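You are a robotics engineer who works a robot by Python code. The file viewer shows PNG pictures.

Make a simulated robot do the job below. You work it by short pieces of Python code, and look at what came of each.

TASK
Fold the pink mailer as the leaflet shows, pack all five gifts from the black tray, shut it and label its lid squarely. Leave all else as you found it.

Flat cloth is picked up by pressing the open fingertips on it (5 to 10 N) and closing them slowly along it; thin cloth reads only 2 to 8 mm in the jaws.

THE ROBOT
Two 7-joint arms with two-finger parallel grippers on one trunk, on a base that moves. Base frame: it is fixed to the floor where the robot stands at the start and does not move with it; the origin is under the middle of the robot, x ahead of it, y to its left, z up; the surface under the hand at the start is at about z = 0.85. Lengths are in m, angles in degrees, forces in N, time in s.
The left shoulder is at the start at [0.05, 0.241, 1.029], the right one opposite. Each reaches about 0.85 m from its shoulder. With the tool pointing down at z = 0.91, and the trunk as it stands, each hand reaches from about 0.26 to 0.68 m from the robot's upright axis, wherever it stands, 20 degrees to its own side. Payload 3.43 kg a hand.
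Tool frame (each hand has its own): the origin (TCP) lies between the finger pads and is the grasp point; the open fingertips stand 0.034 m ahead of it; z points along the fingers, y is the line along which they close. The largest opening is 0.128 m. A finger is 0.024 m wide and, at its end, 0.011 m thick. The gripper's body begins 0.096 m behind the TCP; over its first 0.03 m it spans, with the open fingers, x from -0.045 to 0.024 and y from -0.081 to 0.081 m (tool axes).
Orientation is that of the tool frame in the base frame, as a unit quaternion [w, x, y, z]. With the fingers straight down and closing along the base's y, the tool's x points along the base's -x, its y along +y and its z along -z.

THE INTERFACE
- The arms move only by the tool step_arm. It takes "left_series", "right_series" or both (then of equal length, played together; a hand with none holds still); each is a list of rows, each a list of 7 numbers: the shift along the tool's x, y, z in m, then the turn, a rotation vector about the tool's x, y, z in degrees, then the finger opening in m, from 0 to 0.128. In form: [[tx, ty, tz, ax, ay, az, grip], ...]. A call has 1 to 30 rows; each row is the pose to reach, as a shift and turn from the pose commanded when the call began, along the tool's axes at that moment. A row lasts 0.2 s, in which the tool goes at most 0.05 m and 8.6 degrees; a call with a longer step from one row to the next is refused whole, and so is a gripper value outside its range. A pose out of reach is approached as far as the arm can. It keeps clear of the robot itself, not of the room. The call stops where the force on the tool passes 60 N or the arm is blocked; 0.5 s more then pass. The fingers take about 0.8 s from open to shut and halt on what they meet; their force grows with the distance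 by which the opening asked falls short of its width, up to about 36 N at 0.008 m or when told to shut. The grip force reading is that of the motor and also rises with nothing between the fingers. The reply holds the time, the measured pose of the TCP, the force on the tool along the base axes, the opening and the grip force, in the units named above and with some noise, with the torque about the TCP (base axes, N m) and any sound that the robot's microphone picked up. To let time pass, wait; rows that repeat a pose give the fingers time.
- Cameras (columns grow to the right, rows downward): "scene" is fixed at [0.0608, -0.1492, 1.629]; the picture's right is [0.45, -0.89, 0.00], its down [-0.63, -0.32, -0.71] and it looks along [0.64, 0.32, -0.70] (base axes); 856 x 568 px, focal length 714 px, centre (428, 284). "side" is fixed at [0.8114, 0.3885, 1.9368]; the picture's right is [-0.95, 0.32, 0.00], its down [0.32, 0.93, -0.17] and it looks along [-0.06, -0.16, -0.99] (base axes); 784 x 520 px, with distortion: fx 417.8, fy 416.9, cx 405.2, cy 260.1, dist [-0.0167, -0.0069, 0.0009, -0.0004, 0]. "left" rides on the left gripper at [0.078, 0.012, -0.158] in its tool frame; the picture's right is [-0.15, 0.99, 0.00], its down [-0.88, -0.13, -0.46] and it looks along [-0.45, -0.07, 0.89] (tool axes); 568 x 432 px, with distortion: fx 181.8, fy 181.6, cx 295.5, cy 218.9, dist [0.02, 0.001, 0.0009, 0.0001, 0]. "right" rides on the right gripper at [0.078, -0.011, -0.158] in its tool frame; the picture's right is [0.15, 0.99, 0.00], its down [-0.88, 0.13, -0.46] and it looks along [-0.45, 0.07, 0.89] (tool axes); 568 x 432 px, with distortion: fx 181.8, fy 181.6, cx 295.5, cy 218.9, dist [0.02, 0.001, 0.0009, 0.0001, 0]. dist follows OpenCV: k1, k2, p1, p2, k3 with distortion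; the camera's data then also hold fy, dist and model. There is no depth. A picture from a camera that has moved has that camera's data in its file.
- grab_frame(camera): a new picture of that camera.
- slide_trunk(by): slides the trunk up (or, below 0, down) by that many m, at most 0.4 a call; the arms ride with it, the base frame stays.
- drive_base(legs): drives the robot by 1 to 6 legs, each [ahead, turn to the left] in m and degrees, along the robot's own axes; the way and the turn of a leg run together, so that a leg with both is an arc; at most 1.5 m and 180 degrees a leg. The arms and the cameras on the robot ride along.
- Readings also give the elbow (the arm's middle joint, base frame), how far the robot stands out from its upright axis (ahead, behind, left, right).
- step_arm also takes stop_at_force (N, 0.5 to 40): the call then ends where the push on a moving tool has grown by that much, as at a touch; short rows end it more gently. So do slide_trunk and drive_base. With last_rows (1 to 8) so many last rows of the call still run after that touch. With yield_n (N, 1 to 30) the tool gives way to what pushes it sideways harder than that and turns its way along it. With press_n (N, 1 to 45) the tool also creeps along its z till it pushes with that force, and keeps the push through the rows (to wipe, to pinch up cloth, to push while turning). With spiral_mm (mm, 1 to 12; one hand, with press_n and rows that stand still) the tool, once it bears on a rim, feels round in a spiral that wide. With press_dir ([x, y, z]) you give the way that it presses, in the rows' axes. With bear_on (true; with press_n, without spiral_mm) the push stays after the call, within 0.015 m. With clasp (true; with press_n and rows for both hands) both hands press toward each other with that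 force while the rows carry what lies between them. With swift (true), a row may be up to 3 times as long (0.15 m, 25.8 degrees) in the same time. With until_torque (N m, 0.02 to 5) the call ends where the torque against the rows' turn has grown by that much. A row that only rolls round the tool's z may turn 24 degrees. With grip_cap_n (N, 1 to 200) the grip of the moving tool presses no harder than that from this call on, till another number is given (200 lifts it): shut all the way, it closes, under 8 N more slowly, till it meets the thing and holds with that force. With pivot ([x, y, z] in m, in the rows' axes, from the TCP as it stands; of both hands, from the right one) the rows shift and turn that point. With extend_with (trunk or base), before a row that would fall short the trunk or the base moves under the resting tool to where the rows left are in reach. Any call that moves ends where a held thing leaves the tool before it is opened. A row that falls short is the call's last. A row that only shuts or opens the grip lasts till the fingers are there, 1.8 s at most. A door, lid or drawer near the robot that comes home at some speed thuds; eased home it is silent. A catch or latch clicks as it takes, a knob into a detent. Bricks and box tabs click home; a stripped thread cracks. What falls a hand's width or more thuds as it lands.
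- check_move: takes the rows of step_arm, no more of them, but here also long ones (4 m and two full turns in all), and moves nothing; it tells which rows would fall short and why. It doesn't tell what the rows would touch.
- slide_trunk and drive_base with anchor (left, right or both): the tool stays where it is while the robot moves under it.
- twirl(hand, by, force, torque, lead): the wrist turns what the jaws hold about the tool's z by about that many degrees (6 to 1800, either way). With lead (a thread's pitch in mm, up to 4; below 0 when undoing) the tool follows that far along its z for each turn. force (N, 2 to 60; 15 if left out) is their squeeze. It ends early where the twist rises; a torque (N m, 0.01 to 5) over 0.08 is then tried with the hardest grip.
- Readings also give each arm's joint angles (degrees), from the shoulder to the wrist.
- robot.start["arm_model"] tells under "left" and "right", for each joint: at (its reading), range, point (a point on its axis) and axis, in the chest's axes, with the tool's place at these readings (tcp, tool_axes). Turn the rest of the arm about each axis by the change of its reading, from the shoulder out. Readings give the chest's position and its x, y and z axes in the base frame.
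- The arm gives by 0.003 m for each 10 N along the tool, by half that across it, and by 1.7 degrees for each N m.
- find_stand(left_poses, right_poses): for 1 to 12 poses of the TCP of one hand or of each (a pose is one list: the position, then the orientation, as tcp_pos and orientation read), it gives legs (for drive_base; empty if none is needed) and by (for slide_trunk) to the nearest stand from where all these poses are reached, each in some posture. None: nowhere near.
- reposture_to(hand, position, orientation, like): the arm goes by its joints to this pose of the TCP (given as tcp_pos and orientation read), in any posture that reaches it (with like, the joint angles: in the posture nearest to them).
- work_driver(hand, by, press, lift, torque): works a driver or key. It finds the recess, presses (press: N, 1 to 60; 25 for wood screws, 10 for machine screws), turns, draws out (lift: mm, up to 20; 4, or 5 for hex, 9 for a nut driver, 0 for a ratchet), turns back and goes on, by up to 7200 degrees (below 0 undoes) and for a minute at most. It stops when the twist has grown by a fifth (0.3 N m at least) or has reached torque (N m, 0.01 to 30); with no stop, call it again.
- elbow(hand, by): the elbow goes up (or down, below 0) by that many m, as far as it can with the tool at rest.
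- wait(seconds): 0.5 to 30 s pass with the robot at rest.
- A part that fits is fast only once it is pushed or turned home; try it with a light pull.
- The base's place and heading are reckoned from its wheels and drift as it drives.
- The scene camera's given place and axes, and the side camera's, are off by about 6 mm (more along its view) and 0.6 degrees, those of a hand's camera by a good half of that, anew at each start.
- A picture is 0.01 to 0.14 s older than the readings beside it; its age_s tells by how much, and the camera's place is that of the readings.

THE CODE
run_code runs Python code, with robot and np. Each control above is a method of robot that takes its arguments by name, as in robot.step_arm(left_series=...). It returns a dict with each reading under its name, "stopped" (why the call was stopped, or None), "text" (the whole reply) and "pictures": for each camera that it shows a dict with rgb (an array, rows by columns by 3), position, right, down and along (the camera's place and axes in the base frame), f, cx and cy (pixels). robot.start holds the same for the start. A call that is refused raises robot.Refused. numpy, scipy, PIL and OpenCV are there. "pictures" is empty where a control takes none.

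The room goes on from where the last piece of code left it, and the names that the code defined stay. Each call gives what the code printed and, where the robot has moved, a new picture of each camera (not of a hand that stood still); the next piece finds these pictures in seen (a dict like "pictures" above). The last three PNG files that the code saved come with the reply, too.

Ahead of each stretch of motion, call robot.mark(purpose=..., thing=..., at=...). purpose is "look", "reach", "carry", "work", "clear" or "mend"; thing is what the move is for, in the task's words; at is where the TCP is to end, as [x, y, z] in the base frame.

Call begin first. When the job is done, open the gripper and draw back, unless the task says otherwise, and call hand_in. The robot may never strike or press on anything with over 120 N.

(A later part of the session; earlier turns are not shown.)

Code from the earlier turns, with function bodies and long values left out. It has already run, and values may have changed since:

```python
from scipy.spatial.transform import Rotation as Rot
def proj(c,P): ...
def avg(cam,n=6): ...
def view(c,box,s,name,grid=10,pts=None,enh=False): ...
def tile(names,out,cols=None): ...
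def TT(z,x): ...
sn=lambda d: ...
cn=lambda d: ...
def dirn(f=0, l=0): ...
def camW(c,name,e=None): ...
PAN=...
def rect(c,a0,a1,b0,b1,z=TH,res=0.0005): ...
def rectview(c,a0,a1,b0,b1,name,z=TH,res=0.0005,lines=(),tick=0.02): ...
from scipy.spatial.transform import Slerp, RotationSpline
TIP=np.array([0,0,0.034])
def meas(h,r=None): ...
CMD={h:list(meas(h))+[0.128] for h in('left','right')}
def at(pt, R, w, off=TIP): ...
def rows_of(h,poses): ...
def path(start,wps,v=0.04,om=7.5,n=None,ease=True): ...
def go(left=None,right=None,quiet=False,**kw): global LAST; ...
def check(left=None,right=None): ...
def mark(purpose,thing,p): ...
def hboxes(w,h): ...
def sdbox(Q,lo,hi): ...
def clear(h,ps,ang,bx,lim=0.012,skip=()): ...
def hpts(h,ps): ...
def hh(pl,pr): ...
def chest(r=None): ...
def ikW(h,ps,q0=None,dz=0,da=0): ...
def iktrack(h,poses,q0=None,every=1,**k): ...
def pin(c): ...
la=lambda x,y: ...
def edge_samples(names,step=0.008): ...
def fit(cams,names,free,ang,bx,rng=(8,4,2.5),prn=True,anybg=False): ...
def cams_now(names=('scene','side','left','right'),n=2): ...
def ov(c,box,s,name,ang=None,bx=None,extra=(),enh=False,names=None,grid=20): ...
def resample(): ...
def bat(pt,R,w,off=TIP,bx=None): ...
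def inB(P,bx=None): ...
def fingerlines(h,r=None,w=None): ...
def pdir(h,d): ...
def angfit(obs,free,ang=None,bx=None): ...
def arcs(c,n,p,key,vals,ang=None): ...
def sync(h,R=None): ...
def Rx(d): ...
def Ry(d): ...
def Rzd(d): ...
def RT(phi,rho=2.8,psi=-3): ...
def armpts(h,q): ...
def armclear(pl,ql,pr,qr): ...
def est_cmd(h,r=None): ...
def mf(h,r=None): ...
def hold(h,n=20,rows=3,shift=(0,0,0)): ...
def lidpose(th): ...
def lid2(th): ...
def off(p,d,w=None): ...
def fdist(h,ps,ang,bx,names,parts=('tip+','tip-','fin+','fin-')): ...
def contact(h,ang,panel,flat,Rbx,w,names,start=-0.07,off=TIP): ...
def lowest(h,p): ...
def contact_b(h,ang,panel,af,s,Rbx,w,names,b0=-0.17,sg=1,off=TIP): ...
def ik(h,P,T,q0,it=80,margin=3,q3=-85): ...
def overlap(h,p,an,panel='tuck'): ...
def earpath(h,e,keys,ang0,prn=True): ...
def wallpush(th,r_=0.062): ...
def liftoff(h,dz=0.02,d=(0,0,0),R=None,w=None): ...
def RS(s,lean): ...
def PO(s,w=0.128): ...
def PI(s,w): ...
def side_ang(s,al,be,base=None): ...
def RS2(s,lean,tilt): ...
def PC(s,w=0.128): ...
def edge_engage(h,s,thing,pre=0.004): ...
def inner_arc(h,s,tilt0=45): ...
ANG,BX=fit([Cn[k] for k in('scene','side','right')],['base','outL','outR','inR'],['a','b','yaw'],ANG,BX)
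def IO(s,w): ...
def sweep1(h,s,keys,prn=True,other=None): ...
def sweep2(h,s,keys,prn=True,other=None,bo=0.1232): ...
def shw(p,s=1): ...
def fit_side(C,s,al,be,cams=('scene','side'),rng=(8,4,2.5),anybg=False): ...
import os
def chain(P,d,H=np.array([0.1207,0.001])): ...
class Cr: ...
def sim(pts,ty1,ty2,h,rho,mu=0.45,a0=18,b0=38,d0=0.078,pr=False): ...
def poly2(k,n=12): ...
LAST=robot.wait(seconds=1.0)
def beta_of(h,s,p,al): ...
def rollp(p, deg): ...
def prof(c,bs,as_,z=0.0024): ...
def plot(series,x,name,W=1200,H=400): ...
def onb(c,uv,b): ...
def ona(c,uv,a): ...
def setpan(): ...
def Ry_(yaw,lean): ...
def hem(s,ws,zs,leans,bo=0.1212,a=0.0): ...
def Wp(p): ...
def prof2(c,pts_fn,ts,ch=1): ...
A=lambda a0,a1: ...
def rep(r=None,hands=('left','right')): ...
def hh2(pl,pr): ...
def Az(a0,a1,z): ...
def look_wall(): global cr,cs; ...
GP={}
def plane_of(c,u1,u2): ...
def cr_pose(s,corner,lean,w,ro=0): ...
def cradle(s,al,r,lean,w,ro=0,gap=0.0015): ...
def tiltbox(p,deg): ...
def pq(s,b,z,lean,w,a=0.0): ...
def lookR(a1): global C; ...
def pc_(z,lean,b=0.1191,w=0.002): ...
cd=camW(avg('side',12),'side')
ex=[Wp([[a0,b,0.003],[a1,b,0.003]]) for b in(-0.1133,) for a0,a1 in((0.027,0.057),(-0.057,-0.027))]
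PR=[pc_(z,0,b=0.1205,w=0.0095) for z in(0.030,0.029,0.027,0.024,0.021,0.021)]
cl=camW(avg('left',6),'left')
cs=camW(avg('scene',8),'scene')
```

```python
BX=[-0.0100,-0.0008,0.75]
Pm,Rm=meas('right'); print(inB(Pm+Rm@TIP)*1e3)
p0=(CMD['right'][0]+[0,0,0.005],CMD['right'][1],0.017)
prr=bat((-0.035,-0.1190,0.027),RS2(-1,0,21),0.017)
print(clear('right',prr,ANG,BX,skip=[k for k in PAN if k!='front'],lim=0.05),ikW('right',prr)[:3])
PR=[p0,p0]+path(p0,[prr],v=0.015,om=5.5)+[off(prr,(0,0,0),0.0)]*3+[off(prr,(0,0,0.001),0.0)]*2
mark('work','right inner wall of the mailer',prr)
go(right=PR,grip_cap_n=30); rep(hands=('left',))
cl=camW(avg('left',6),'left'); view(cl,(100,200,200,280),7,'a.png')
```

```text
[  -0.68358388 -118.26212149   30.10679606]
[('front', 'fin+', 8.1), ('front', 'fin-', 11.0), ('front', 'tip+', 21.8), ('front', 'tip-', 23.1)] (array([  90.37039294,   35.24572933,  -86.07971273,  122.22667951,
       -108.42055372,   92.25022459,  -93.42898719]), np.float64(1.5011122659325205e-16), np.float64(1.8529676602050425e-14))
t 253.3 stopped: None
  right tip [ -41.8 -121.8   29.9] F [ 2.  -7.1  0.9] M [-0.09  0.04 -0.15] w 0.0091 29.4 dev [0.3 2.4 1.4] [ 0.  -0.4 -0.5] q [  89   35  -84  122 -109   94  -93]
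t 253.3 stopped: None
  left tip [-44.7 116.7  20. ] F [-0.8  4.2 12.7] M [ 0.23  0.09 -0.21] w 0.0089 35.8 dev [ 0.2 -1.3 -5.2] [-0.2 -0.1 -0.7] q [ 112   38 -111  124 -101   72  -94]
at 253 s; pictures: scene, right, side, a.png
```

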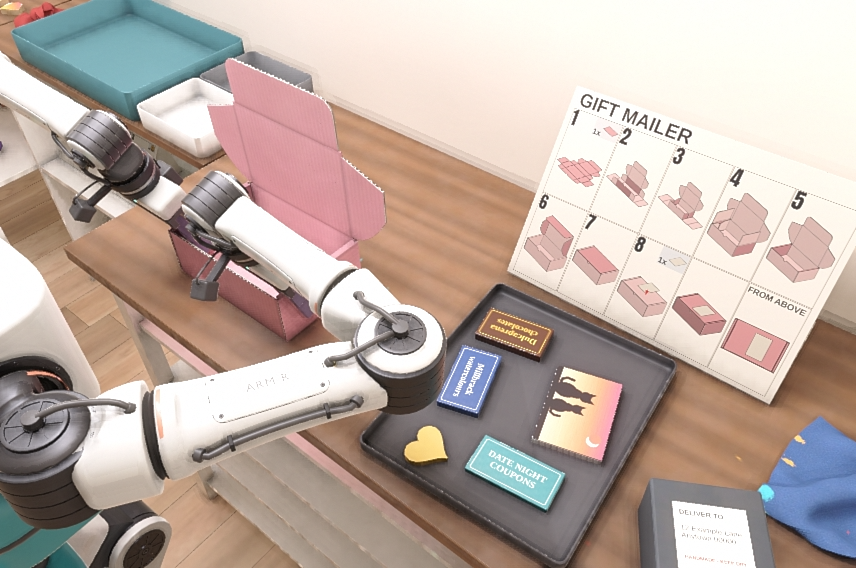

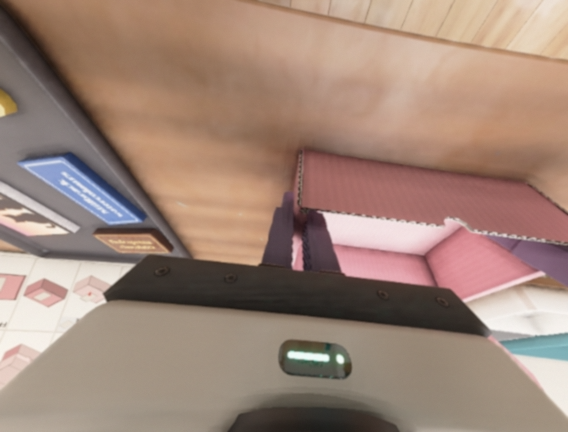

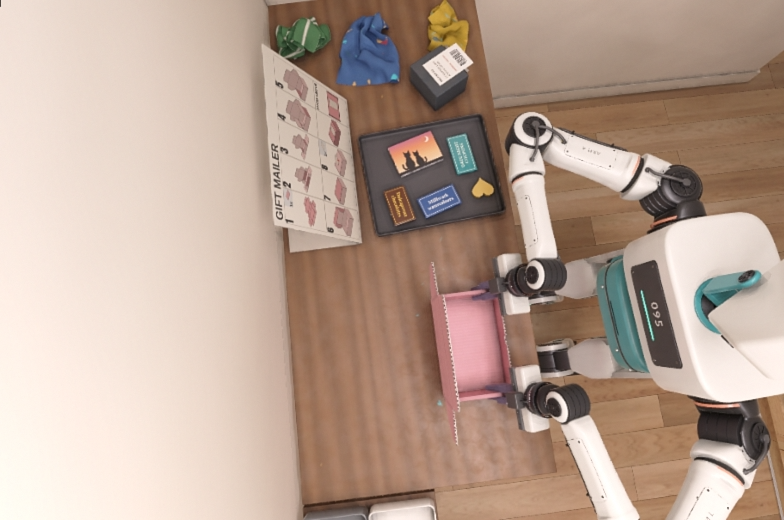

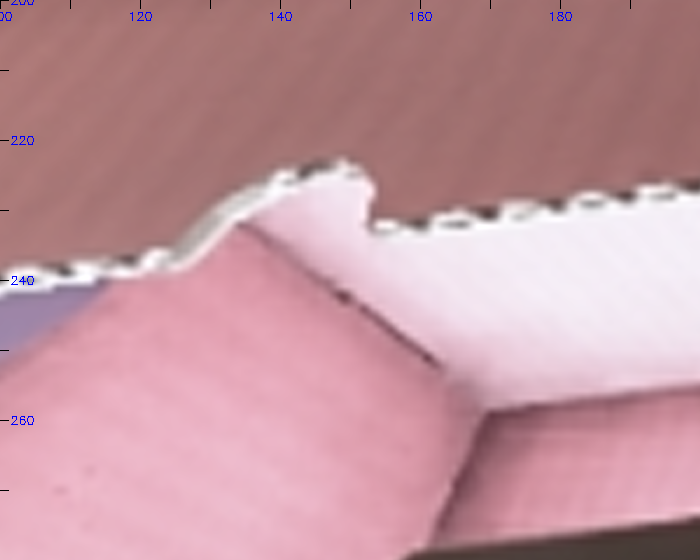

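```python
Pr,Rr=meas('right'); Pl,Rl=meas('left')
tr=Pr+Rr@TIP; tl_=Pl+Rl@TIP; yaw=np.degrees(np.arctan2(-(tl_[0]-tr[0]),1))  # not used
BX=[-0.0098,-0.0028,0.4]
print(inB(tr)*1e3,inB(tl_)*1e3)
CMD['left']=[CMD['left'][0]+[0,0,-0.004],CMD['left'][1],0.0]   # undo the drift seen in 'dev'
RLp=RS2(1,18,0)@Rzd(20); plp=bat((0.008,-0.1150,0.099),RLp,0.0)
Pz=CMD['left'][0].copy(); Rz_=CMD['left'][1]
st=[(Pl-[0,0.001,0.002],Rz_,0.026),(Pl,Rz_,0.026)]
wps=[(Pl+[0.004,0,0.04],Rz_,0.026),bat((-0.022,0.112,0.108),RS2(1,4,15)@Rzd(3),0.026),bat((-0.008,0.03,0.128),RS2(1,13,6)@Rzd(10),0.004),bat((0.004,-0.07,0.122),RS2(1,18,0)@Rzd(17),0.0),plp]
PL=st+path(st[-1],wps,v=0.04)
prm=(Pr,Rr,0.009); q=LAST['left_joint angles']
for p in PL:
    q,e,eo,el=ikW('left',p,q); print((inB(p[0]+p[1]@TIP)*1e3).round(),round(p[2]*1e3),round(e*1e3),clear('left',p,ANG,BX,lim=0.012,skip=('base','inR','topR','outR'))[:2],hh2(p,prm),armclear(p,q,prm,LAST['right_joint angles']))
```

```text
[ -32.85885899 -118.76499015   29.94829405] [-34.0595285  119.71286461  19.98140237]
[-34. 119.  18.] 26 0 [('front', 'fin-', 5.8), ('inL', 'tip-', 7.6)] 71 (71, 147, 137, 126)
[-34. 120.  20.] 26 0 [('front', 'fin-', 6.5), ('inL', 'tip-', 6.6)] 72 (72, 148, 137, 128)
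[-34. 120.  29.] 26 0 [('inL', 'tip-', 6.6), ('inL', 'fin-', 6.7)] 72 (72, 148, 133, 132)
[-31. 120.  56.] 26 0 [('inL', 'tip-', 6.6), ('topL', 'tip-', 6.7)] 72 (72, 149, 122, 144)
[-26. 116.  94.] 26 0 [('topL', 'tip+', 7.7), ('outL', 'tip+', 7.8)] 75 (75, 167, 118, 156)
[-19. 103. 114.] 22 0 [] 78 (78, 181, 119, 164)
[-12.  65. 125.] 12 0 [] 66 (66, 173, 98, 153)
[ -7.  24. 128.] 4 0 [] 55 (55, 161, 76, 138)
[ -2. -13. 127.] 2 0 [] 34 (34, 144, 59, 121)
[  2. -50. 124.] 1 0 [] 32 (32, 130, 48, 108)
[  5. -84. 118.] 0 0 [] 29 (29, 113, 44, 95)
[   7. -107.  104.] 0 0 [] 27 (27, 96, 43, 81)
[   8. -115.   99.] 0 0 [] 26 (26, 90, 44, 76)
at 253 s; pictures: none, as the robot has not moved
```

```python
PL=[(Pl-[0,0.001,0.002],Rz_,0.0),(Pl-[0,0.001,0.002],Rz_,0.026)]+PL[2:]
pr0=tuple(CMD['right']); pr1=off(pr0,(-0.001,-0.003,-0.006)); PR=[pr1]*len(PL)
mark('reach','top of the right side wall',plp)
go(left=PL,right=PR)
C=cams_now(['scene','side','left'],3)
Pr,Rr=meas('right'); Pl,Rl=meas('left'); print(inB(Pr+Rr@TIP)*1e3,inB(Pl+Rl@TIP)*1e3)
ov(C['left'],(180,100,420,300),4,'a.png',ang=side_ang(-1,90,180),extra=fingerlines('left'),names=['outR','topR','inR'])
```

```text
t 257.5 stopped: None
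  left tip [  -1.7 -115.4  105.1] F [-0.4  0.2  0.5] M [-0.02  0.03 -0.02] w 0.0001 27.4 dev [-0.8  2.7  6. ] [-0.7 -0.2 -0.3] q [ 105    6  -93   72  -67   76 -136]
  right tip [ -42.4 -121.4   29.4] F [ 3.3 -1.9 10.7] M [-0.24  0.28  0.04] w 0.0088 28.0 dev [-0.   2.8  1.5] [ 0.2 -0.4 -0. ] q [  89   35  -84  123 -109   94  -94]
[ -33.41550119 -118.38417813   29.44561341] [   7.29246788 -112.67971303  105.09996296]
at 258 s; pictures: scene, left, side, a.png
```

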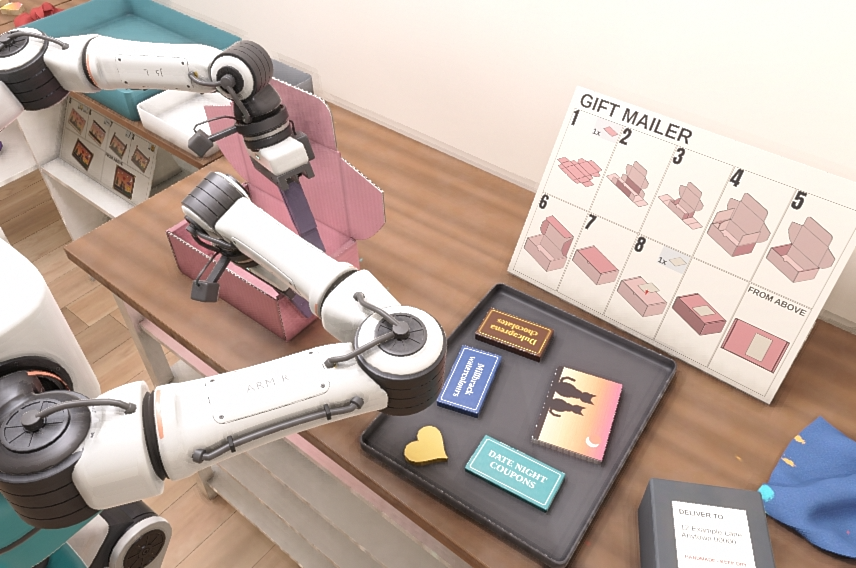

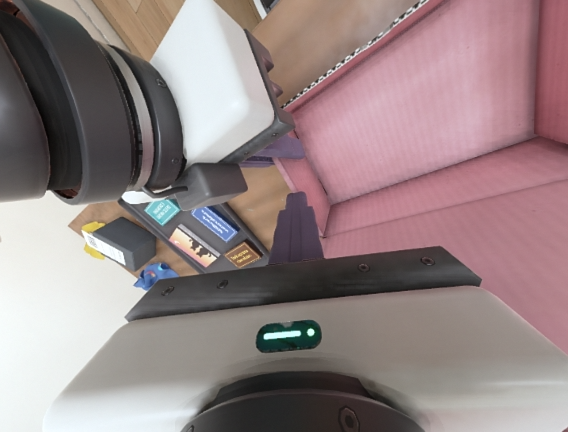

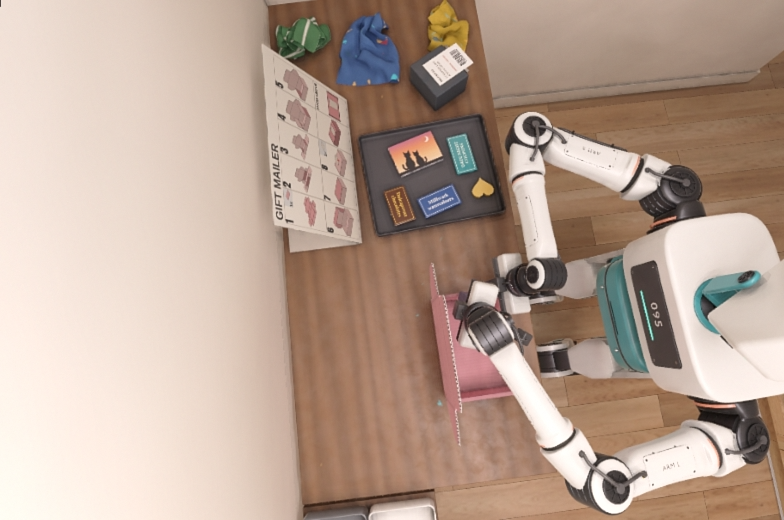

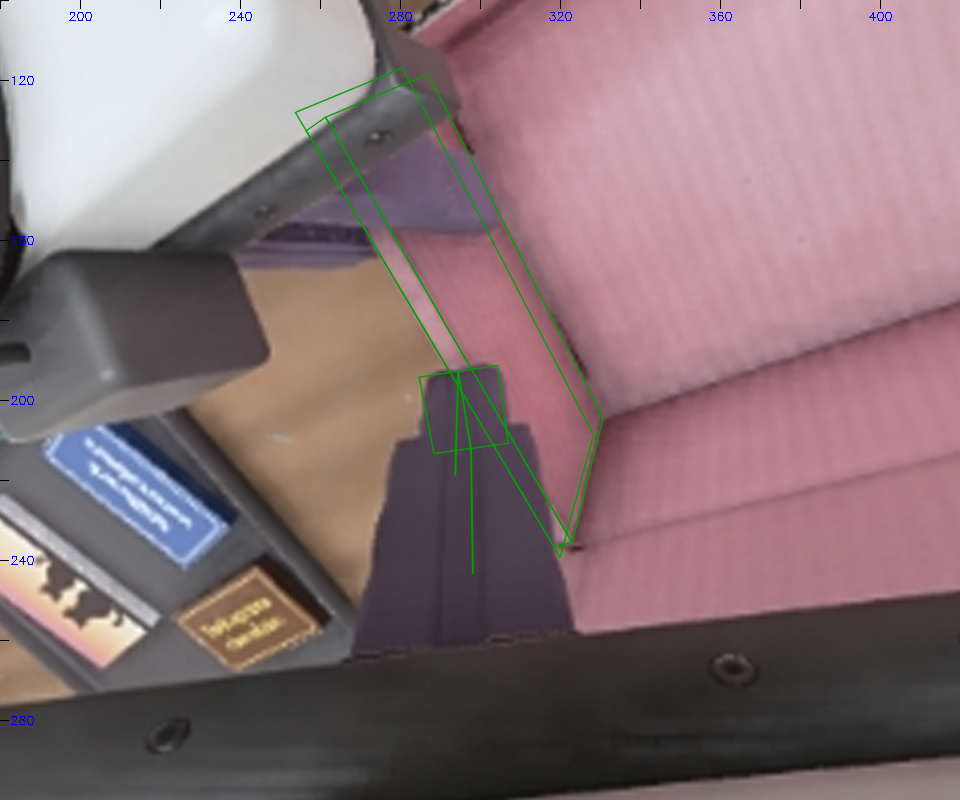

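```python
sync('left')
p=bat((0.008,-0.1150,0.090),RLp,0.0)
mark('work','top of the right side wall',p)
go(left=path(CMD['left'],[p],v=0.008,ease=False),quiet=True); print([l for l in LAST['text'].split('\n') if 'heard' in l])
go(left=[tuple(CMD['left'])]*4,press_n=40,press_dir=pdir('left',(0,-sn(4),-cn(4))),bear_on=True,quiet=True); rep()
Pl,Rl=meas('left'); print(inB(Pl+Rl@TIP)*1e3)
if 'click' not in LAST['text']:
    p=tuple(CMD['right'])
    go(right=[off(p,(0,0,-0.001*i)) for i in(1,2,3,4,4)],grip_cap_n=5,quiet=True); rep()
    Pl,Rl=meas('left'); print(inB(Pl+Rl@TIP)*1e3)
```

```text
[]
t 259.5 stopped: None
  left tip [  -2.3 -119.    85.9] F [-3.1  7.  32.2] M [-0.12  0.2  -0.03] w 0.0001 27.9 dev [0. 0. 0.] [-1.7 -0.5 -0.3] q [ 103    6  -94   73  -69   74 -135]
  right tip [ -42.3 -122.3   27.7] F [ 7.2 -5.5  7.7] M [0.11 0.29 0.04] w 0.0091 29.0 dev [-1.3  2.9  0.3] [ 0.7 -0.6  0.1] q [  88   36  -84  123 -110   94  -94]
  > left_mean force: [-1.09, 4.56, 17.82]
  > left_still pressing with: 40
  > right_mean force: [4.8, -5.2, 9.62]
  > heard: click, click
[   6.71337242 -116.20905214   85.88541387]
at 259 s; pictures: scene, left, side
```

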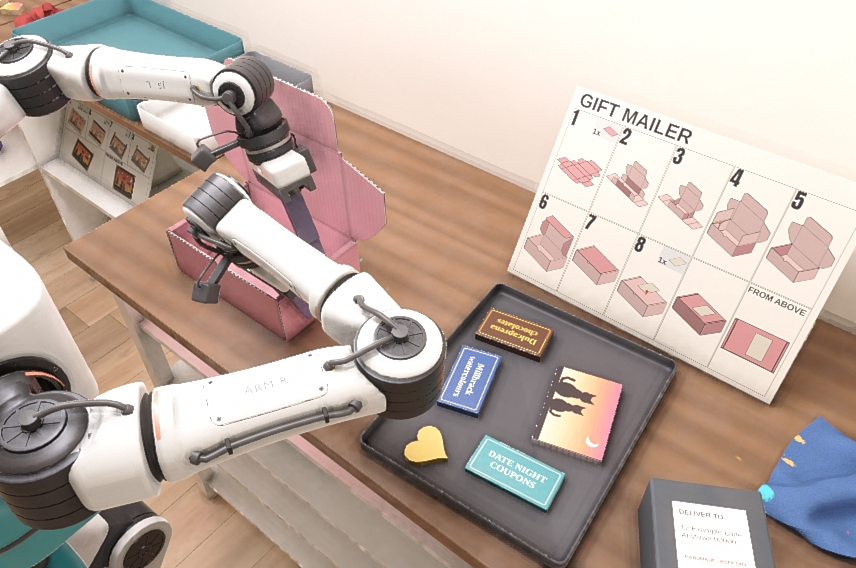

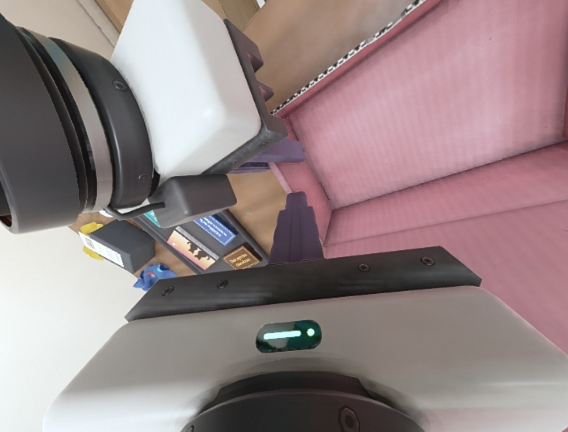

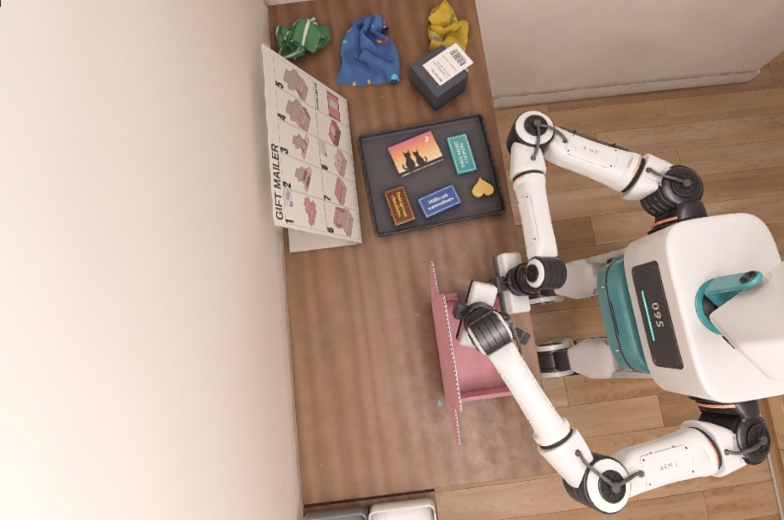

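```python
ANG.update({'outR':90,'topR':90,'inR':90,'earFR':90,'earBR':90,'front':90,'back':90,'lid':0.5})
C=cams_now(['scene','side'],4)
an,bx=fit([C['scene'],C['side']],['front','lid','tuck','wingL','wingR'],['a','b','yaw','back','lid'],ANG,BX,rng=(6,4,2.5),anybg=True)
def RH(s,lean,yaw=0):   # hand from side s, jaws along a, camera on top
    return Rzd(-s*yaw)@TT((0,-s*sn(lean),-cn(lean)),(0,-s*cn(lean),sn(lean)))
def fdir(R): return 1 if R[0,1]<0 else -1   # sign of tool y for the finger nearer the robot
for s,h in((1,'left'),(-1,'right')):
  for lean in(50,65,80):
    q=LAST[h+'_joint angles']; R=RH(s,lean); print(h,lean)
    ks=[bat((0.125,s*0.225,0.2),R,0.056),bat((0.125,s*0.158,0.172),R,0.056),bat((0.057,s*0.116,0.172),R,0.056),bat((0.075,s*0.062,0.172),R,0.01)]
    for ps in path(CMD[h],[bat((-0.02,s*0.2,0.18),Slerp([0,1],Rot.from_matrix([CMD[h][1],ks[0][1]]))(0.6).as_matrix(),0.03),ks[0]]): q,e,eo,el=ikW(h,ps,q)
    for p in ks:
        q,e,eo,el=ikW(h,p,q); print('   ',round(e*1e3),round(eo),q.round(),el.round(2))
```

```text
fit {'a': -9.78, 'b': -3.4, 'yaw': 0.64, 'back': 92.63, 'lid': -1.35} n [83, 60] med res 0.73
left 50
    0 0 [101.  26. -86.  15. -44. 107. -89.] [-0.17  0.34  0.31]
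    0 0 [ 97.  33. -85.  41. -43.  91. -78.] [-0.18  0.38  0.29]
    0 0 [ 97.  46. -85.  74. -44.  77. -63.] [-0.23  0.43  0.29]
    0 0 [ 97.  39. -85.  71. -45.  74. -61.] [-0.2   0.4   0.29]
left 65
    3 0 [ 95.  28. -85.  11. -31. 109. -92.] [-0.17  0.35  0.28]
    0 0 [ 91.  35. -85.  38. -29.  90. -85.] [-0.19  0.39  0.26]
    0 0 [ 90.  50. -85.  73. -30.  73. -75.] [-0.24  0.45  0.26]
    0 0 [ 90.  43. -85.  71. -31.  68. -73.] [-0.21  0.42  0.26]
left 80
    11 1 [ 88.  34. -85.  20. -15. 105. -93.] [-0.18  0.38  0.25]
    0 0 [ 85.  34. -85.  32. -14.  93. -93.] [-0.19  0.38  0.23]
    0 0 [ 83.  52. -85.  71. -14.  71. -89.] [-0.25  0.45  0.23]
    0 0 [ 83.  45. -85.  70. -15.  66. -87.] [-0.22  0.43  0.23]
right 50
    0 0 [100.  36. -86.  36. -43.  97. -79.] [-0.17 -0.42  0.31]
    0 0 [ 97.  36. -85.  49. -43.  86. -73.] [-0.17 -0.42  0.29]
    0 0 [ 97.  47. -85.  78. -45.  73. -59.] [-0.21 -0.47  0.29]
    0 0 [ 97.  38. -85.  74. -47.  70. -57.] [-0.18 -0.43  0.29]
right 65
    0 0 [ 94.  38. -85.  33. -29.  97. -85.] [-0.18 -0.43  0.28]
    0 0 [ 91.  39. -85.  48. -29.  83. -82.] [-0.18 -0.44  0.26]
    0 0 [ 90.  51. -85.  79. -31.  67. -72.] [-0.22 -0.49  0.26]
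    0 0 [ 90.  43. -85.  75. -32.  63. -70.] [-0.19 -0.46  0.26]
right 80
    0 0 [ 88.  38. -85.  28. -14.  98. -91.] [-0.18 -0.43  0.25]
    0 0 [ 84.  39. -85.  45. -14.  84. -91.] [-0.18 -0.44  0.23]
    0 0 [ 82.  53. -85.  77. -14.  65. -88.] [-0.23 -0.49  0.23]
    0 0 [ 83.  45. -85.  74. -15.  60. -86.] [-0.2  -0.46  0.23]
at 259 s; pictures: none, as the robot has not moved
```

```python
BX=[-0.0098,-0.0028,0.5]; ANG.update(back=91,lid=0)
def RV(yaw): return Rzd(yaw)@TT(dirn(0,0),(-1,0,0))     # vertical tool, yaw in degrees (0: jaws along b, -90: jaws along a with camera to the left)
GIFT={'cat':((0.0564,-0.5237),16.8,0.089,0.010),'blue':((0.0117,-0.3807),17.8,0.0578,0.012),'teal':((-0.068,-0.5078),8.1-90,0.0555,0.0075),'choc':((0.1181,-0.382),11.6-90,0.056,0.013)}
def pickpose(k,z=0.005,extra=0.016):
    (a,b),yaw,w,t=GIFT[k]; return at((a,b,z),RV(yaw),w+extra)
Pl,Rl=meas('left'); CMD['left']=[Pl-mf('left')*0.00055,CMD['left'][1],0.0]
parkL=bat((0.10,0.24,0.195),RH(1,55,12),0.056)
def mixR(R0,R1,f): return Slerp([0,1],Rot.from_matrix([R0,R1]))(f).as_matrix()
R0=CMD['left'][1]
wl=[(Pl+[0,0.002,0.012],R0,0.0),bat((-0.005,-0.05,0.135),mixR(R0,parkL[1],0.1),0.0),bat((-0.03,0.08,0.16),mixR(R0,parkL[1],0.4),0.01),bat((-0.015,0.21,0.18),mixR(R0,parkL[1],0.75),0.04),bat((0.05,0.245,0.192),mixR(R0,parkL[1],0.95),0.056),parkL]
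PL=path(CMD['left'],wl,v=0.042)
Pr,Rr=meas('right'); CMD['right'][0]=CMD['right'][0]+[0,0.002,0.001]; R1=CMD['right'][1]
pk=pickpose('cat')
r0=(Pr-[0.001,0,0.001],R1,0.0); r1=(r0[0],R1,0.028)
wr=[(Pr+[0.003,0,0.035],R1,0.028),bat((-0.028,-0.125,0.105),mixR(R1,pk[1],0.15),0.032),at((-0.02,-0.24,0.125),mixR(R1,pk[1],0.5),0.07),at((0.035,-0.44,0.095),mixR(R1,pk[1],0.9),0.105),off(pk,(0,0.003,0.04)),pk]
PRr=path(r1,wr,v=0.042)
PR=[tuple(CMD['right'])]*2+[r0,r1]+PRr
ql=LAST['left_joint angles']; qr=LAST['right_joint angles']
for i in range(max(len(PL),len(PR))):
    pl=PL[min(i,len(PL)-1)]; pr=PR[min(i,len(PR)-1)]
    ql,el_,_,_=ikW('left',pl,ql); qr,er_,_,_=ikW('right',pr,qr)
    print(i,(inB(pl[0]+pl[1]@TIP)*1e3).round(),clear('left',pl,ANG,BX,lim=0.02)[:1],round(el_*1e3),'|',((pr[0]+pr[1]@TIP)*1e3).round(),round(pr[2]*1e3),clear('right',pr,ANG,BX,lim=0.012)[:1],round(er_*1e3),armclear(pl,ql,pr,qr)[:2])
print(ql.round(),qr.round())
```

```text
0 [   8. -118.   79.] [('topR', 'tip-', -5.5)] 0 | [ -44. -121.   23.] 0 [('outR', 'tip-', -5.7)] 0 (22, 84)
1 [   5. -109.  105.] [('tuck', 'wrist', 11.6)] 0 | [ -44. -121.   23.] 0 [('outR', 'tip-', -5.7)] 0 (28, 100)
2 [ -1. -72. 127.] [('tuck', 'wrist', 13.9)] 0 | [ -44. -123.   27.] 0 [('topR', 'fin+', -6.0)] 0 (31, 133)
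3 [ -8. -36. 139.] [('tuck', 'wrist', 17.1)] 0 | [ -44. -123.   27.] 28 [('topR', 'fin+', 8.0)] 0 (39, 167)
4 [-15.  -5. 146.] [] 0 | [ -43. -123.   36.] 28 [('topR', 'fin+', 8.0)] 0 (40, 194)
5 [-22.  26. 151.] [] 0 | [ -39. -123.   65.] 28 [('topR', 'tip+', 8.1)] 0 (62, 216)
6 [-28.  55. 156.] [] 0 | [ -37. -128.  104.] 32 [] 0 (100, 244)
7 [-30.  83. 161.] [] 0 | [ -33. -150.  115.] 44 [] 0 (149, 296)
8 [-30. 112. 165.] [('tuck', 'body', 19.7)] 0 | [ -27. -194.  123.] 57 [] 0 (215, 373)
9 [-28. 141. 169.] [] 0 | [ -20. -238.  125.] 69 [] 0 (282, 453)
10 [-25. 169. 173.] [] 0 | [ -12. -276.  124.] 76 [] 0 (342, 526)
11 [-20. 193. 176.] [] 0 | [  -2. -314.  120.] 83 [] 0 (401, 596)
12 [-14. 211. 180.] [] 0 | [   9. -351.  115.] 89 [] 0 (456, 661)
13 [  1. 228. 185.] [] 0 | [  20. -388.  107.] 96 [] 0 (509, 724)
14 [ 26. 242. 189.] [] 0 | [  31. -424.   99.] 102 [] 0 (560, 778)
15 [ 57. 245. 193.] [] 0 | [  41. -461.   88.] 105 [] 0 (602, 798)
16 [ 88. 242. 194.] [] 26 | [  52. -500.   70.] 105 [] 0 (642, 747)
17 [100. 240. 195.] [] 16 | [  56. -521.   44.] 105 [] 0 (662, 747)
18 [100. 240. 195.] [] 16 | [  56. -523.   16.] 105 [] 0 (664, 750)
19 [100. 240. 195.] [] 16 | [  56. -524.    5.] 105 [] 0 (665, 750)
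[  99.   23.  -88.    5.  -40.  112. -101.] [  91.   56.  -87.   56.  -91.   93. -169.]
at 259 s; pictures: none, as the robot has not moved
```

```python
parkL=bat((0.06,0.232,0.19),RH(1,55,18),0.056)
wl=[(Pl+[0,0.002,0.012],R0,0.0),bat((-0.008,-0.05,0.135),mixR(R0,parkL[1],0.1),0.0),bat((-0.032,0.08,0.16),mixR(R0,parkL[1],0.45),0.01),bat((-0.015,0.2,0.18),mixR(R0,parkL[1],0.82),0.04),parkL]
PL=path(CMD['left'],wl,v=0.042)
ql=LAST['left_joint angles']
for pl in PL:
    ql,el_,_,_=ikW('left',pl,ql); c=clear('left',pl,ANG,BX,lim=0.015)[:1]
    if c or el_>0.001: print((inB(pl[0]+pl[1]@TIP)*1e3).round(),c,el_)
print(ql.round())
N=max(len(PL),len(PR)); pad=lambda P:P+[P[-1]]*(N-len(P))
r=robot.check_move(left_series=rows_of('left',pad(PL)),right_series=rows_of('right',pad(PR))); print(r['text'])
```

```text
[   8. -118.   79.] [('topR', 'tip-', -5.5)] 1.7388818282700985e-16
[   5. -109.  105.] [('tuck', 'wrist', 11.6)] 1.8253379971363983e-16
[-32.  94. 162.] [('tuck', 'body', 10.5)] 2.0770370905276122e-16
[ 50. 229. 189.] [] 0.014472894075576897
[ 60. 232. 190.] [] 0.04321819552461904
[  99.   25.  -92.    9.  -37.  112. -104.]
left hand would fall short: row 17, 18, 19, 20 (row 17: joint 6 at its end (1 is at the shoulder); short by 0.008 m and 1.0 degrees; the last pose is in reach with the trunk moved by 0.05 m; with extend_with the robot looks for a place from which the rows are in reach)
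right hand would fall short: row 16, 17, 18, 19, 20 (row 16: joint 7 at its end (1 is at the shoulder); short by 0.04 m and 2.0 degrees; another posture of the arm reaches the last pose; with extend_with the robot looks for a place from which the rows are in reach)
at 259 s; pictures: scene, side
```

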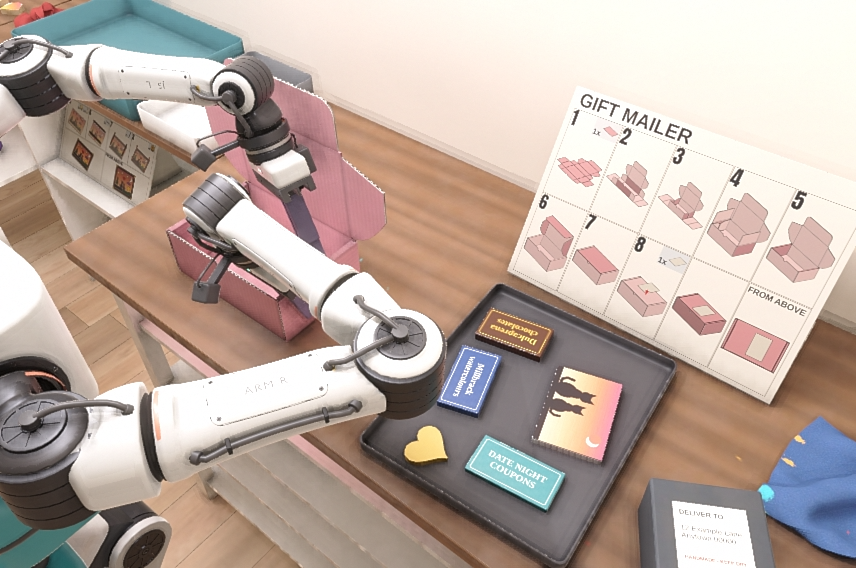

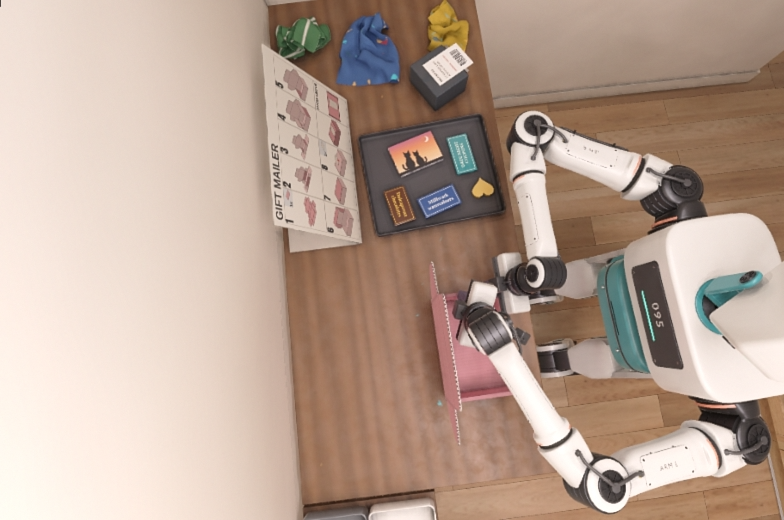

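```python
def RH(s,lean,yaw=0): return Rzd(s*yaw)@TT((0,-s*sn(lean),-cn(lean)),(0,-s*cn(lean),sn(lean)))
def RV(yaw,tilt=0): return Rzd(yaw)@TT(dirn(tilt,0),(-1,0,0))
TILT={'cat':14,'blue':8,'teal':0,'choc':0}
def pickpose(k,z=0.005,extra=0.016):
    (a,b),yaw,w,t=GIFT[k]; tl=TILT[k]; return at((a+0.003*(tl>0),b,z+0.010*sn(tl)),RV(yaw,tl),w+extra)
parkL=bat((0.085,0.228,0.19),RH(1,55,14),0.056)
wl=[(Pl+[0,0.002,0.012],R0,0.0),bat((-0.008,-0.05,0.135),mixR(R0,parkL[1],0.1),0.0),bat((-0.025,0.08,0.16),mixR(R0,parkL[1],0.45),0.01),bat((0.0,0.2,0.18),mixR(R0,parkL[1],0.82),0.04),parkL]
PL=path(CMD['left'],wl,v=0.042)
pk=pickpose('cat')
wr=[(Pr+[0.003,0,0.035],R1,0.028),bat((-0.028,-0.125,0.105),mixR(R1,pk[1],0.1),0.032),at((-0.02,-0.24,0.125),mixR(R1,pk[1],0.4),0.07),at((0.035,-0.44,0.095),mixR(R1,pk[1],0.85),0.105),off(pk,(-0.003,0.003,0.04)),pk]
PR=[tuple(CMD['right'])]*2+[r0,r1]+path(r1,wr,v=0.042)
ql=LAST['left_joint angles']; qr=LAST['right_joint angles']
for i in range(max(len(PL),len(PR))):
    pl=PL[min(i,len(PL)-1)]; pr=PR[min(i,len(PR)-1)]
    ql,el_,_,_=ikW('left',pl,ql); qr,er_,_,_=ikW('right',pr,qr); c=clear('left',pl,ANG,BX,lim=0.015)[:1]
    if c or i<7: print(i,c,armclear(pl,ql,pr,qr)[:2])
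print(ql.round(),qr.round())
N=max(len(PL),len(PR))
r=robot.check_move(left_series=rows_of('left',pad(PL)),right_series=rows_of('right',pad(PR))); print(r['text'])
```

```text
0 [('topR', 'tip-', -5.5)] (22, 84)
1 [('tuck', 'wrist', 12.4)] (28, 99)
2 [] (30, 132)
3 [] (37, 163)
4 [] (38, 186)
5 [] (51, 203)
6 [] (85, 229)
[ 97.  58. -85.  70. -41.  77. -65.] [  87.   69.  -84.   72.  -89.   79. -169.]
right hand would fall short: row 16, 17, 18, 19, 20 (row 16: joint 7 at its end (1 is at the shoulder); short by 0.021 m and 1.0 degrees; another posture of the arm reaches the last pose; with extend_with the robot looks for a place from which the rows are in reach)
at 259 s; pictures: scene, side
```

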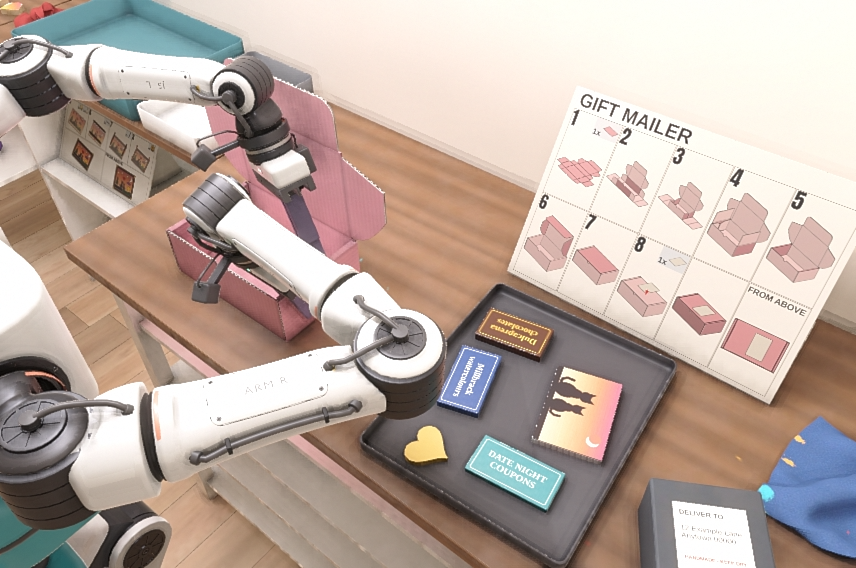

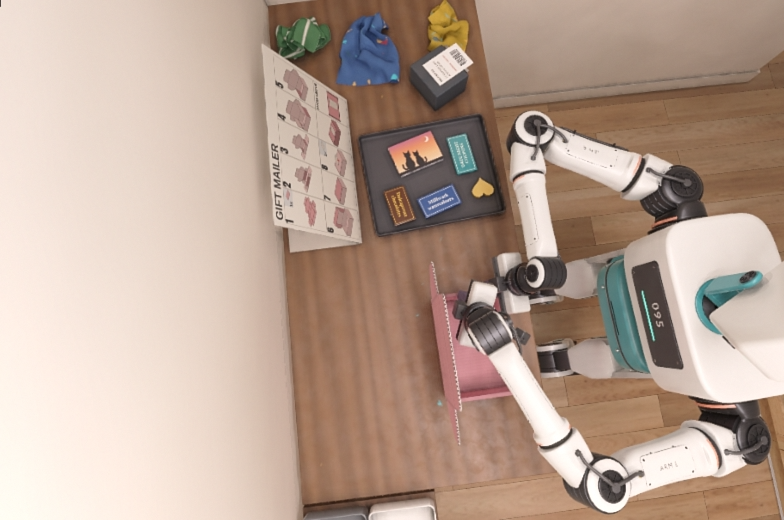

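```python
for k in('cat','blue'):
  for yo,tl in[(0,14),(0,22),(0,30),(-180,-15)]:
    (a,b),yaw,w,t=GIFT[k]; out=[]
    for p in[at((a,b,0.005),RV(yaw+yo,tl),0.1),at((a-0.02,b+0.08,0.1),RV(yaw*0.85+yo,tl),0.1),bat((0.004,0.037 if k=='cat' else -0.058,0.004),RV(yo,tl),0.1)]:
        q0=np.array([85,55,-80,80,-90,90,-150 if yo==0 else 20.])
        q,e,eo,el=ikW('right',p,q0); out.append((round(e*1e3),round(eo,1),q.round().astype(int).tolist()))
    print(k,yo,tl,out,clear('right',p,ANG,BX,lim=0.03,skip=('base',))[:3])
```

```text
cat 0 14 [(0, np.float64(23.6), [87, 70, -84, 73, -89, 79, -169]), (0, np.float64(4.8), [100, 69, -85, 88, -88, 91, -169]), (0, np.float64(0.0), [88, 5, -86, 87, -106, 92, -98])] [('topL', 'fin+', 8.7), ('inL', 'fin+', 8.7), ('earFL', 'fin+', 12.5)]
cat 0 22 [(0, np.float64(23.6), [84, 77, -83, 81, -87, 70, -169]), (0, np.float64(3.7), [100, 76, -85, 96, -89, 82, -169]), (0, np.float64(0.0), [86, 5, -87, 94, -115, 93, -92])] [('topL', 'fin+', 8.7), ('inL', 'fin+', 8.7), ('earFL', 'fin+', 12.5)]
cat 0 30 [(0, np.float64(25.1), [80, 83, -82, 87, -84, 59, -169]), (0, np.float64(3.2), [98, 83, -85, 103, -90, 73, -169]), (0, np.float64(0.0), [84, 6, -88, 101, -126, 95, -86])] [('topL', 'fin+', 8.7), ('inL', 'fin+', 8.7), ('earFL', 'fin+', 12.5)]
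cat -180 -15 [(0, np.float64(0.0), [87, 71, -85, 74, -88, 78, -13]), (0, np.float64(0.0), [101, 70, -85, 89, -88, 90, 6]), (0, np.float64(0.0), [88, 5, -86, 88, -107, 92, 83])] [('topL', 'fin-', 8.7), ('inL', 'fin-', 8.7), ('earFL', 'fin-', 12.5)]
blue 0 14 [(0, np.float64(0.0), [88, 71, -85, 103, -94, 79, -164]), (0, np.float64(0.0), [102, 63, -85, 110, -87, 91, -147]), (0, np.float64(0.0), [88, 22, -86, 101, -105, 91, -101])] [('topR', 'fin-', -9.9), ('inR', 'fin-', -8.7), ('earFR', 'fin-', -8.5)]
blue 0 22 [(0, np.float64(0.0), [86, 78, -85, 110, -97, 69, -163]), (0, np.float64(0.0), [101, 69, -85, 118, -92, 84, -145]), (0, np.float64(0.0), [86, 23, -86, 109, -115, 92, -95])] [('topR', 'fin-', -9.9), ('inR', 'fin-', -8.7), ('earFR', 'fin-', -8.5)]
blue 0 30 [(0, np.float64(0.0), [82, 84, -85, 116, -101, 59, -162]), (0, np.float64(0.0), [100, 75, -85, 125, -97, 76, -142]), (0, np.float64(0.0), [83, 23, -87, 116, -125, 94, -89])] [('topR', 'fin-', -9.9), ('inR', 'fin-', -8.7), ('earFR', 'fin-', -8.5)]
blue -180 -15 [(0, np.float64(0.0), [87, 72, -85, 104, -94, 78, 16]), (0, np.float64(0.0), [102, 64, -85, 111, -88, 90, 34]), (0, np.float64(0.0), [88, 22, -86, 102, -106, 91, 80])] [('topR', 'fin+', -9.9), ('inR', 'fin+', -8.7), ('earFR', 'fin+', -8.5)]
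at 259 s; pictures: none, as the robot has not moved
```

```python
GIFT={'teal':((-0.068,-0.5078),-81.9,-13,0.0555,0.0075),'cat':((0.0564,-0.5237),-163.2,-13,0.089,0.010),'blue':((0.0117,-0.3807),-162.2,-13,0.0578,0.012),'choc':((0.1181,-0.382),-78.4,0,0.056,0.013)}
NAME={'teal':'coupons','cat':'cat picture','blue':'watercolours','choc':'chocolates','heart':'heart'}
def pickpose(k,z=0.0048,extra=0.016):
    (a,b),yaw,tl,w,t=GIFT[k]; return at((a,b,z+0.010*abs(sn(tl))),RV(yaw,tl),w+extra)
pk=pickpose('teal')
wr=[(Pr+[0.003,0,0.035],R1,0.028),bat((-0.028,-0.125,0.105),mixR(R1,pk[1],0.04),0.032),at((-0.05,-0.25,0.125),mixR(R1,pk[1],0.4),0.055),at((-0.066,-0.44,0.095),mixR(R1,pk[1],0.88),pk[2]),off(pk,(0,0,0.04)),pk]
PR=[tuple(CMD['right'])]*2+[r0,r1]+path(r1,wr,v=0.042)
ql=LAST['left_joint angles']; qr=LAST['right_joint angles']; ok=True
for i in range(max(len(PL),len(PR))):
    pl=PL[min(i,len(PL)-1)]; pr=PR[min(i,len(PR)-1)]
    ql,el_,_,_=ikW('left',pl,ql); qr,er_,eo,_=ikW('right',pr,qr); c=clear('right',pr,ANG,BX,lim=0.006)[:1]; ac=armclear(pl,ql,pr,qr)
    if er_>0.001 or eo>0.5 or (c and i>3) or min(ac)<20: print(i,c,ac,er_,eo); ok=False
print(len(PL),len(PR),qr.round(),ok)
if ok:
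    mark('reach','coupons',pk)
    go(left=PL,right=PR[:-2]+[off(pk,(0,0,0.022))])
    C=cams_now(['scene','side','right'],2)
    view(C['right'],(150,60,450,300),3.5,'a.png',pts=[proj(C['right'],np.vstack([GP[k],GP[k][:1]])) for k in('teal','cat','blue')]+[proj(C['right'],e) for e in fingerlines('right')])
```

```text
20 21 [ 88.  81. -85.  82. -78.  94. -94.] True
t 264.2 stopped: None
  left tip [ 72.5 230.1 184.4] F [-0.5  0.3  0.3] M [-0.04 -0.03 -0.04] w 0.059 0.0 dev [-0.7  4.4 -5.9] [-0.7  0.1 -0. ] q [103  59 -95  70 -34  75 -69]
  right tip [ -69.  -506.3   25.5] F [ 0.3 -0.5  0.7] M [-0.02  0.02 -0.01] w 0.0719 0.1 dev [-1.3  1.1 -3.6] [ 0.6 -0.7  0.3] q [ 80  81 -73  83 -79  97 -94]
at 264 s; pictures: scene, right, left, side, a.png
```

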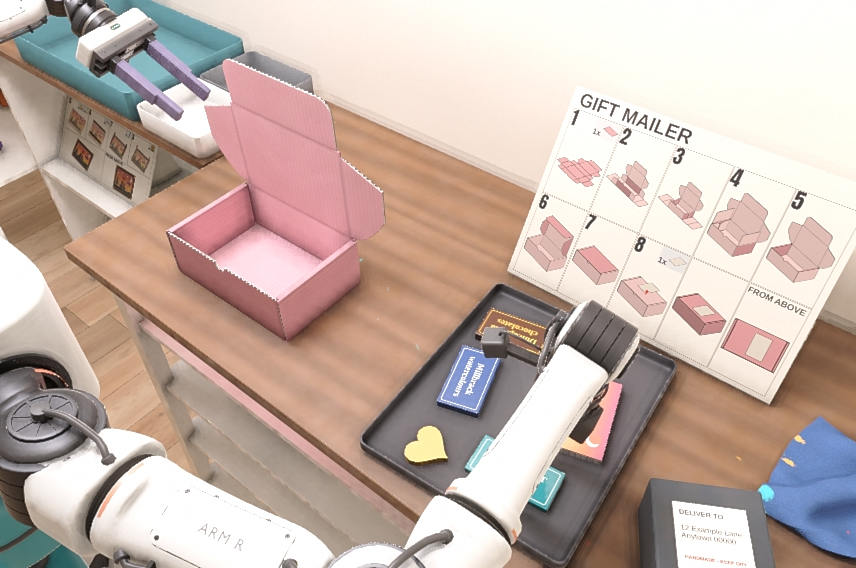

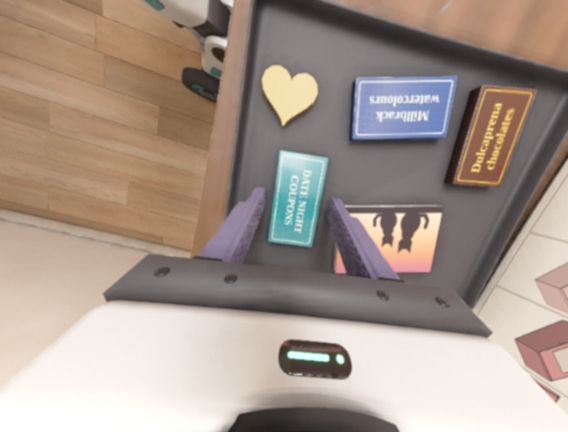

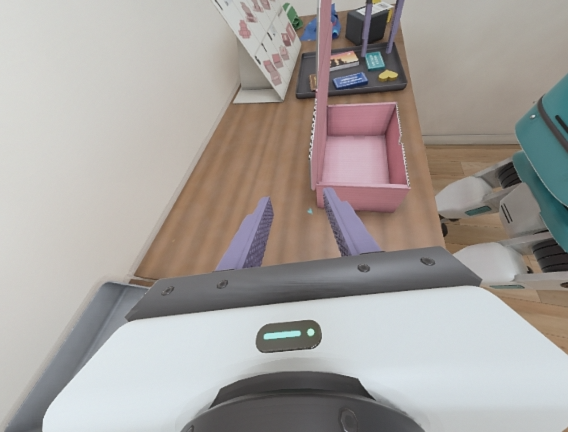

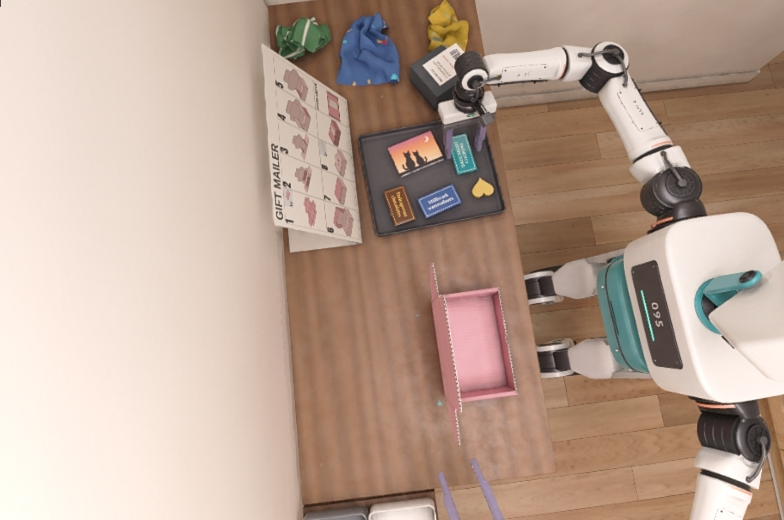

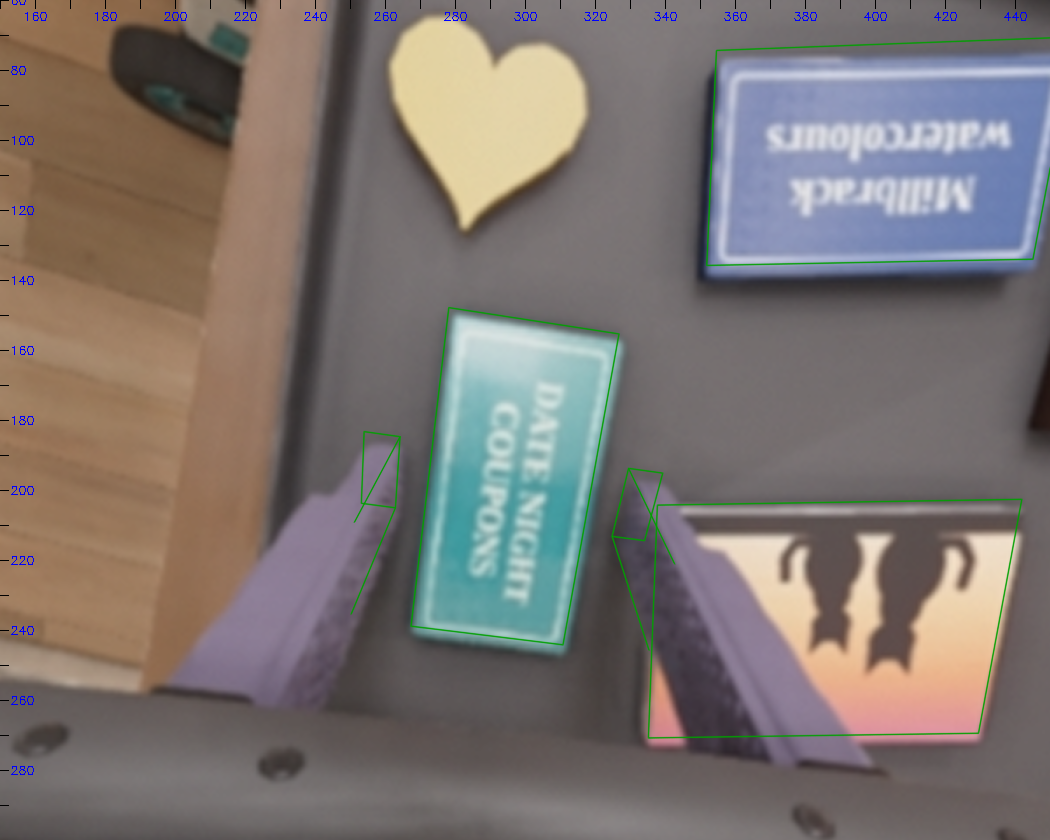

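```python
sync('right'); sync('left')
an,bx=fit([C['scene'],C['side']],['front','lid','tuck','wingL','wingR','outR','topL','topR'],['a','b','yaw','back','lid'],ANG,BX,rng=(4,2.5),anybg=True)
ov(C['scene'],(150,50,410,350),3.5,'a.png',ang=an,bx=bx,names=['front','back','lid','tuck','wingL','wingR','outR','topL','topR'])
def grab(k,cap=12):
    pk=pickpose(k); P=path(CMD['right'],[pk],v=0.012,ease=False)
    go(right=P+[off(pk,(0,0,0),0.0)],grip_cap_n=cap); return LAST['right_width']
grab('teal')
```

```text
fit {'a': -11.02, 'b': -1.55, 'yaw': 0.69, 'back': 92.48, 'lid': -1.46} n [104, 67] med res 0.56
t 266.7 stopped: None
  right tip [ -67.1 -508.3    8.7] F [-0.3  0.1  0. ] M [-0.03  0.04 -0.01] w 0.0552 9.5 dev [ 0.6 -0.8  1.6] [ 0.5 -0.6  0.3] q [ 78  81 -74  83 -79  94 -94]
at 267 s; pictures: scene, right, left, side, a.png
```

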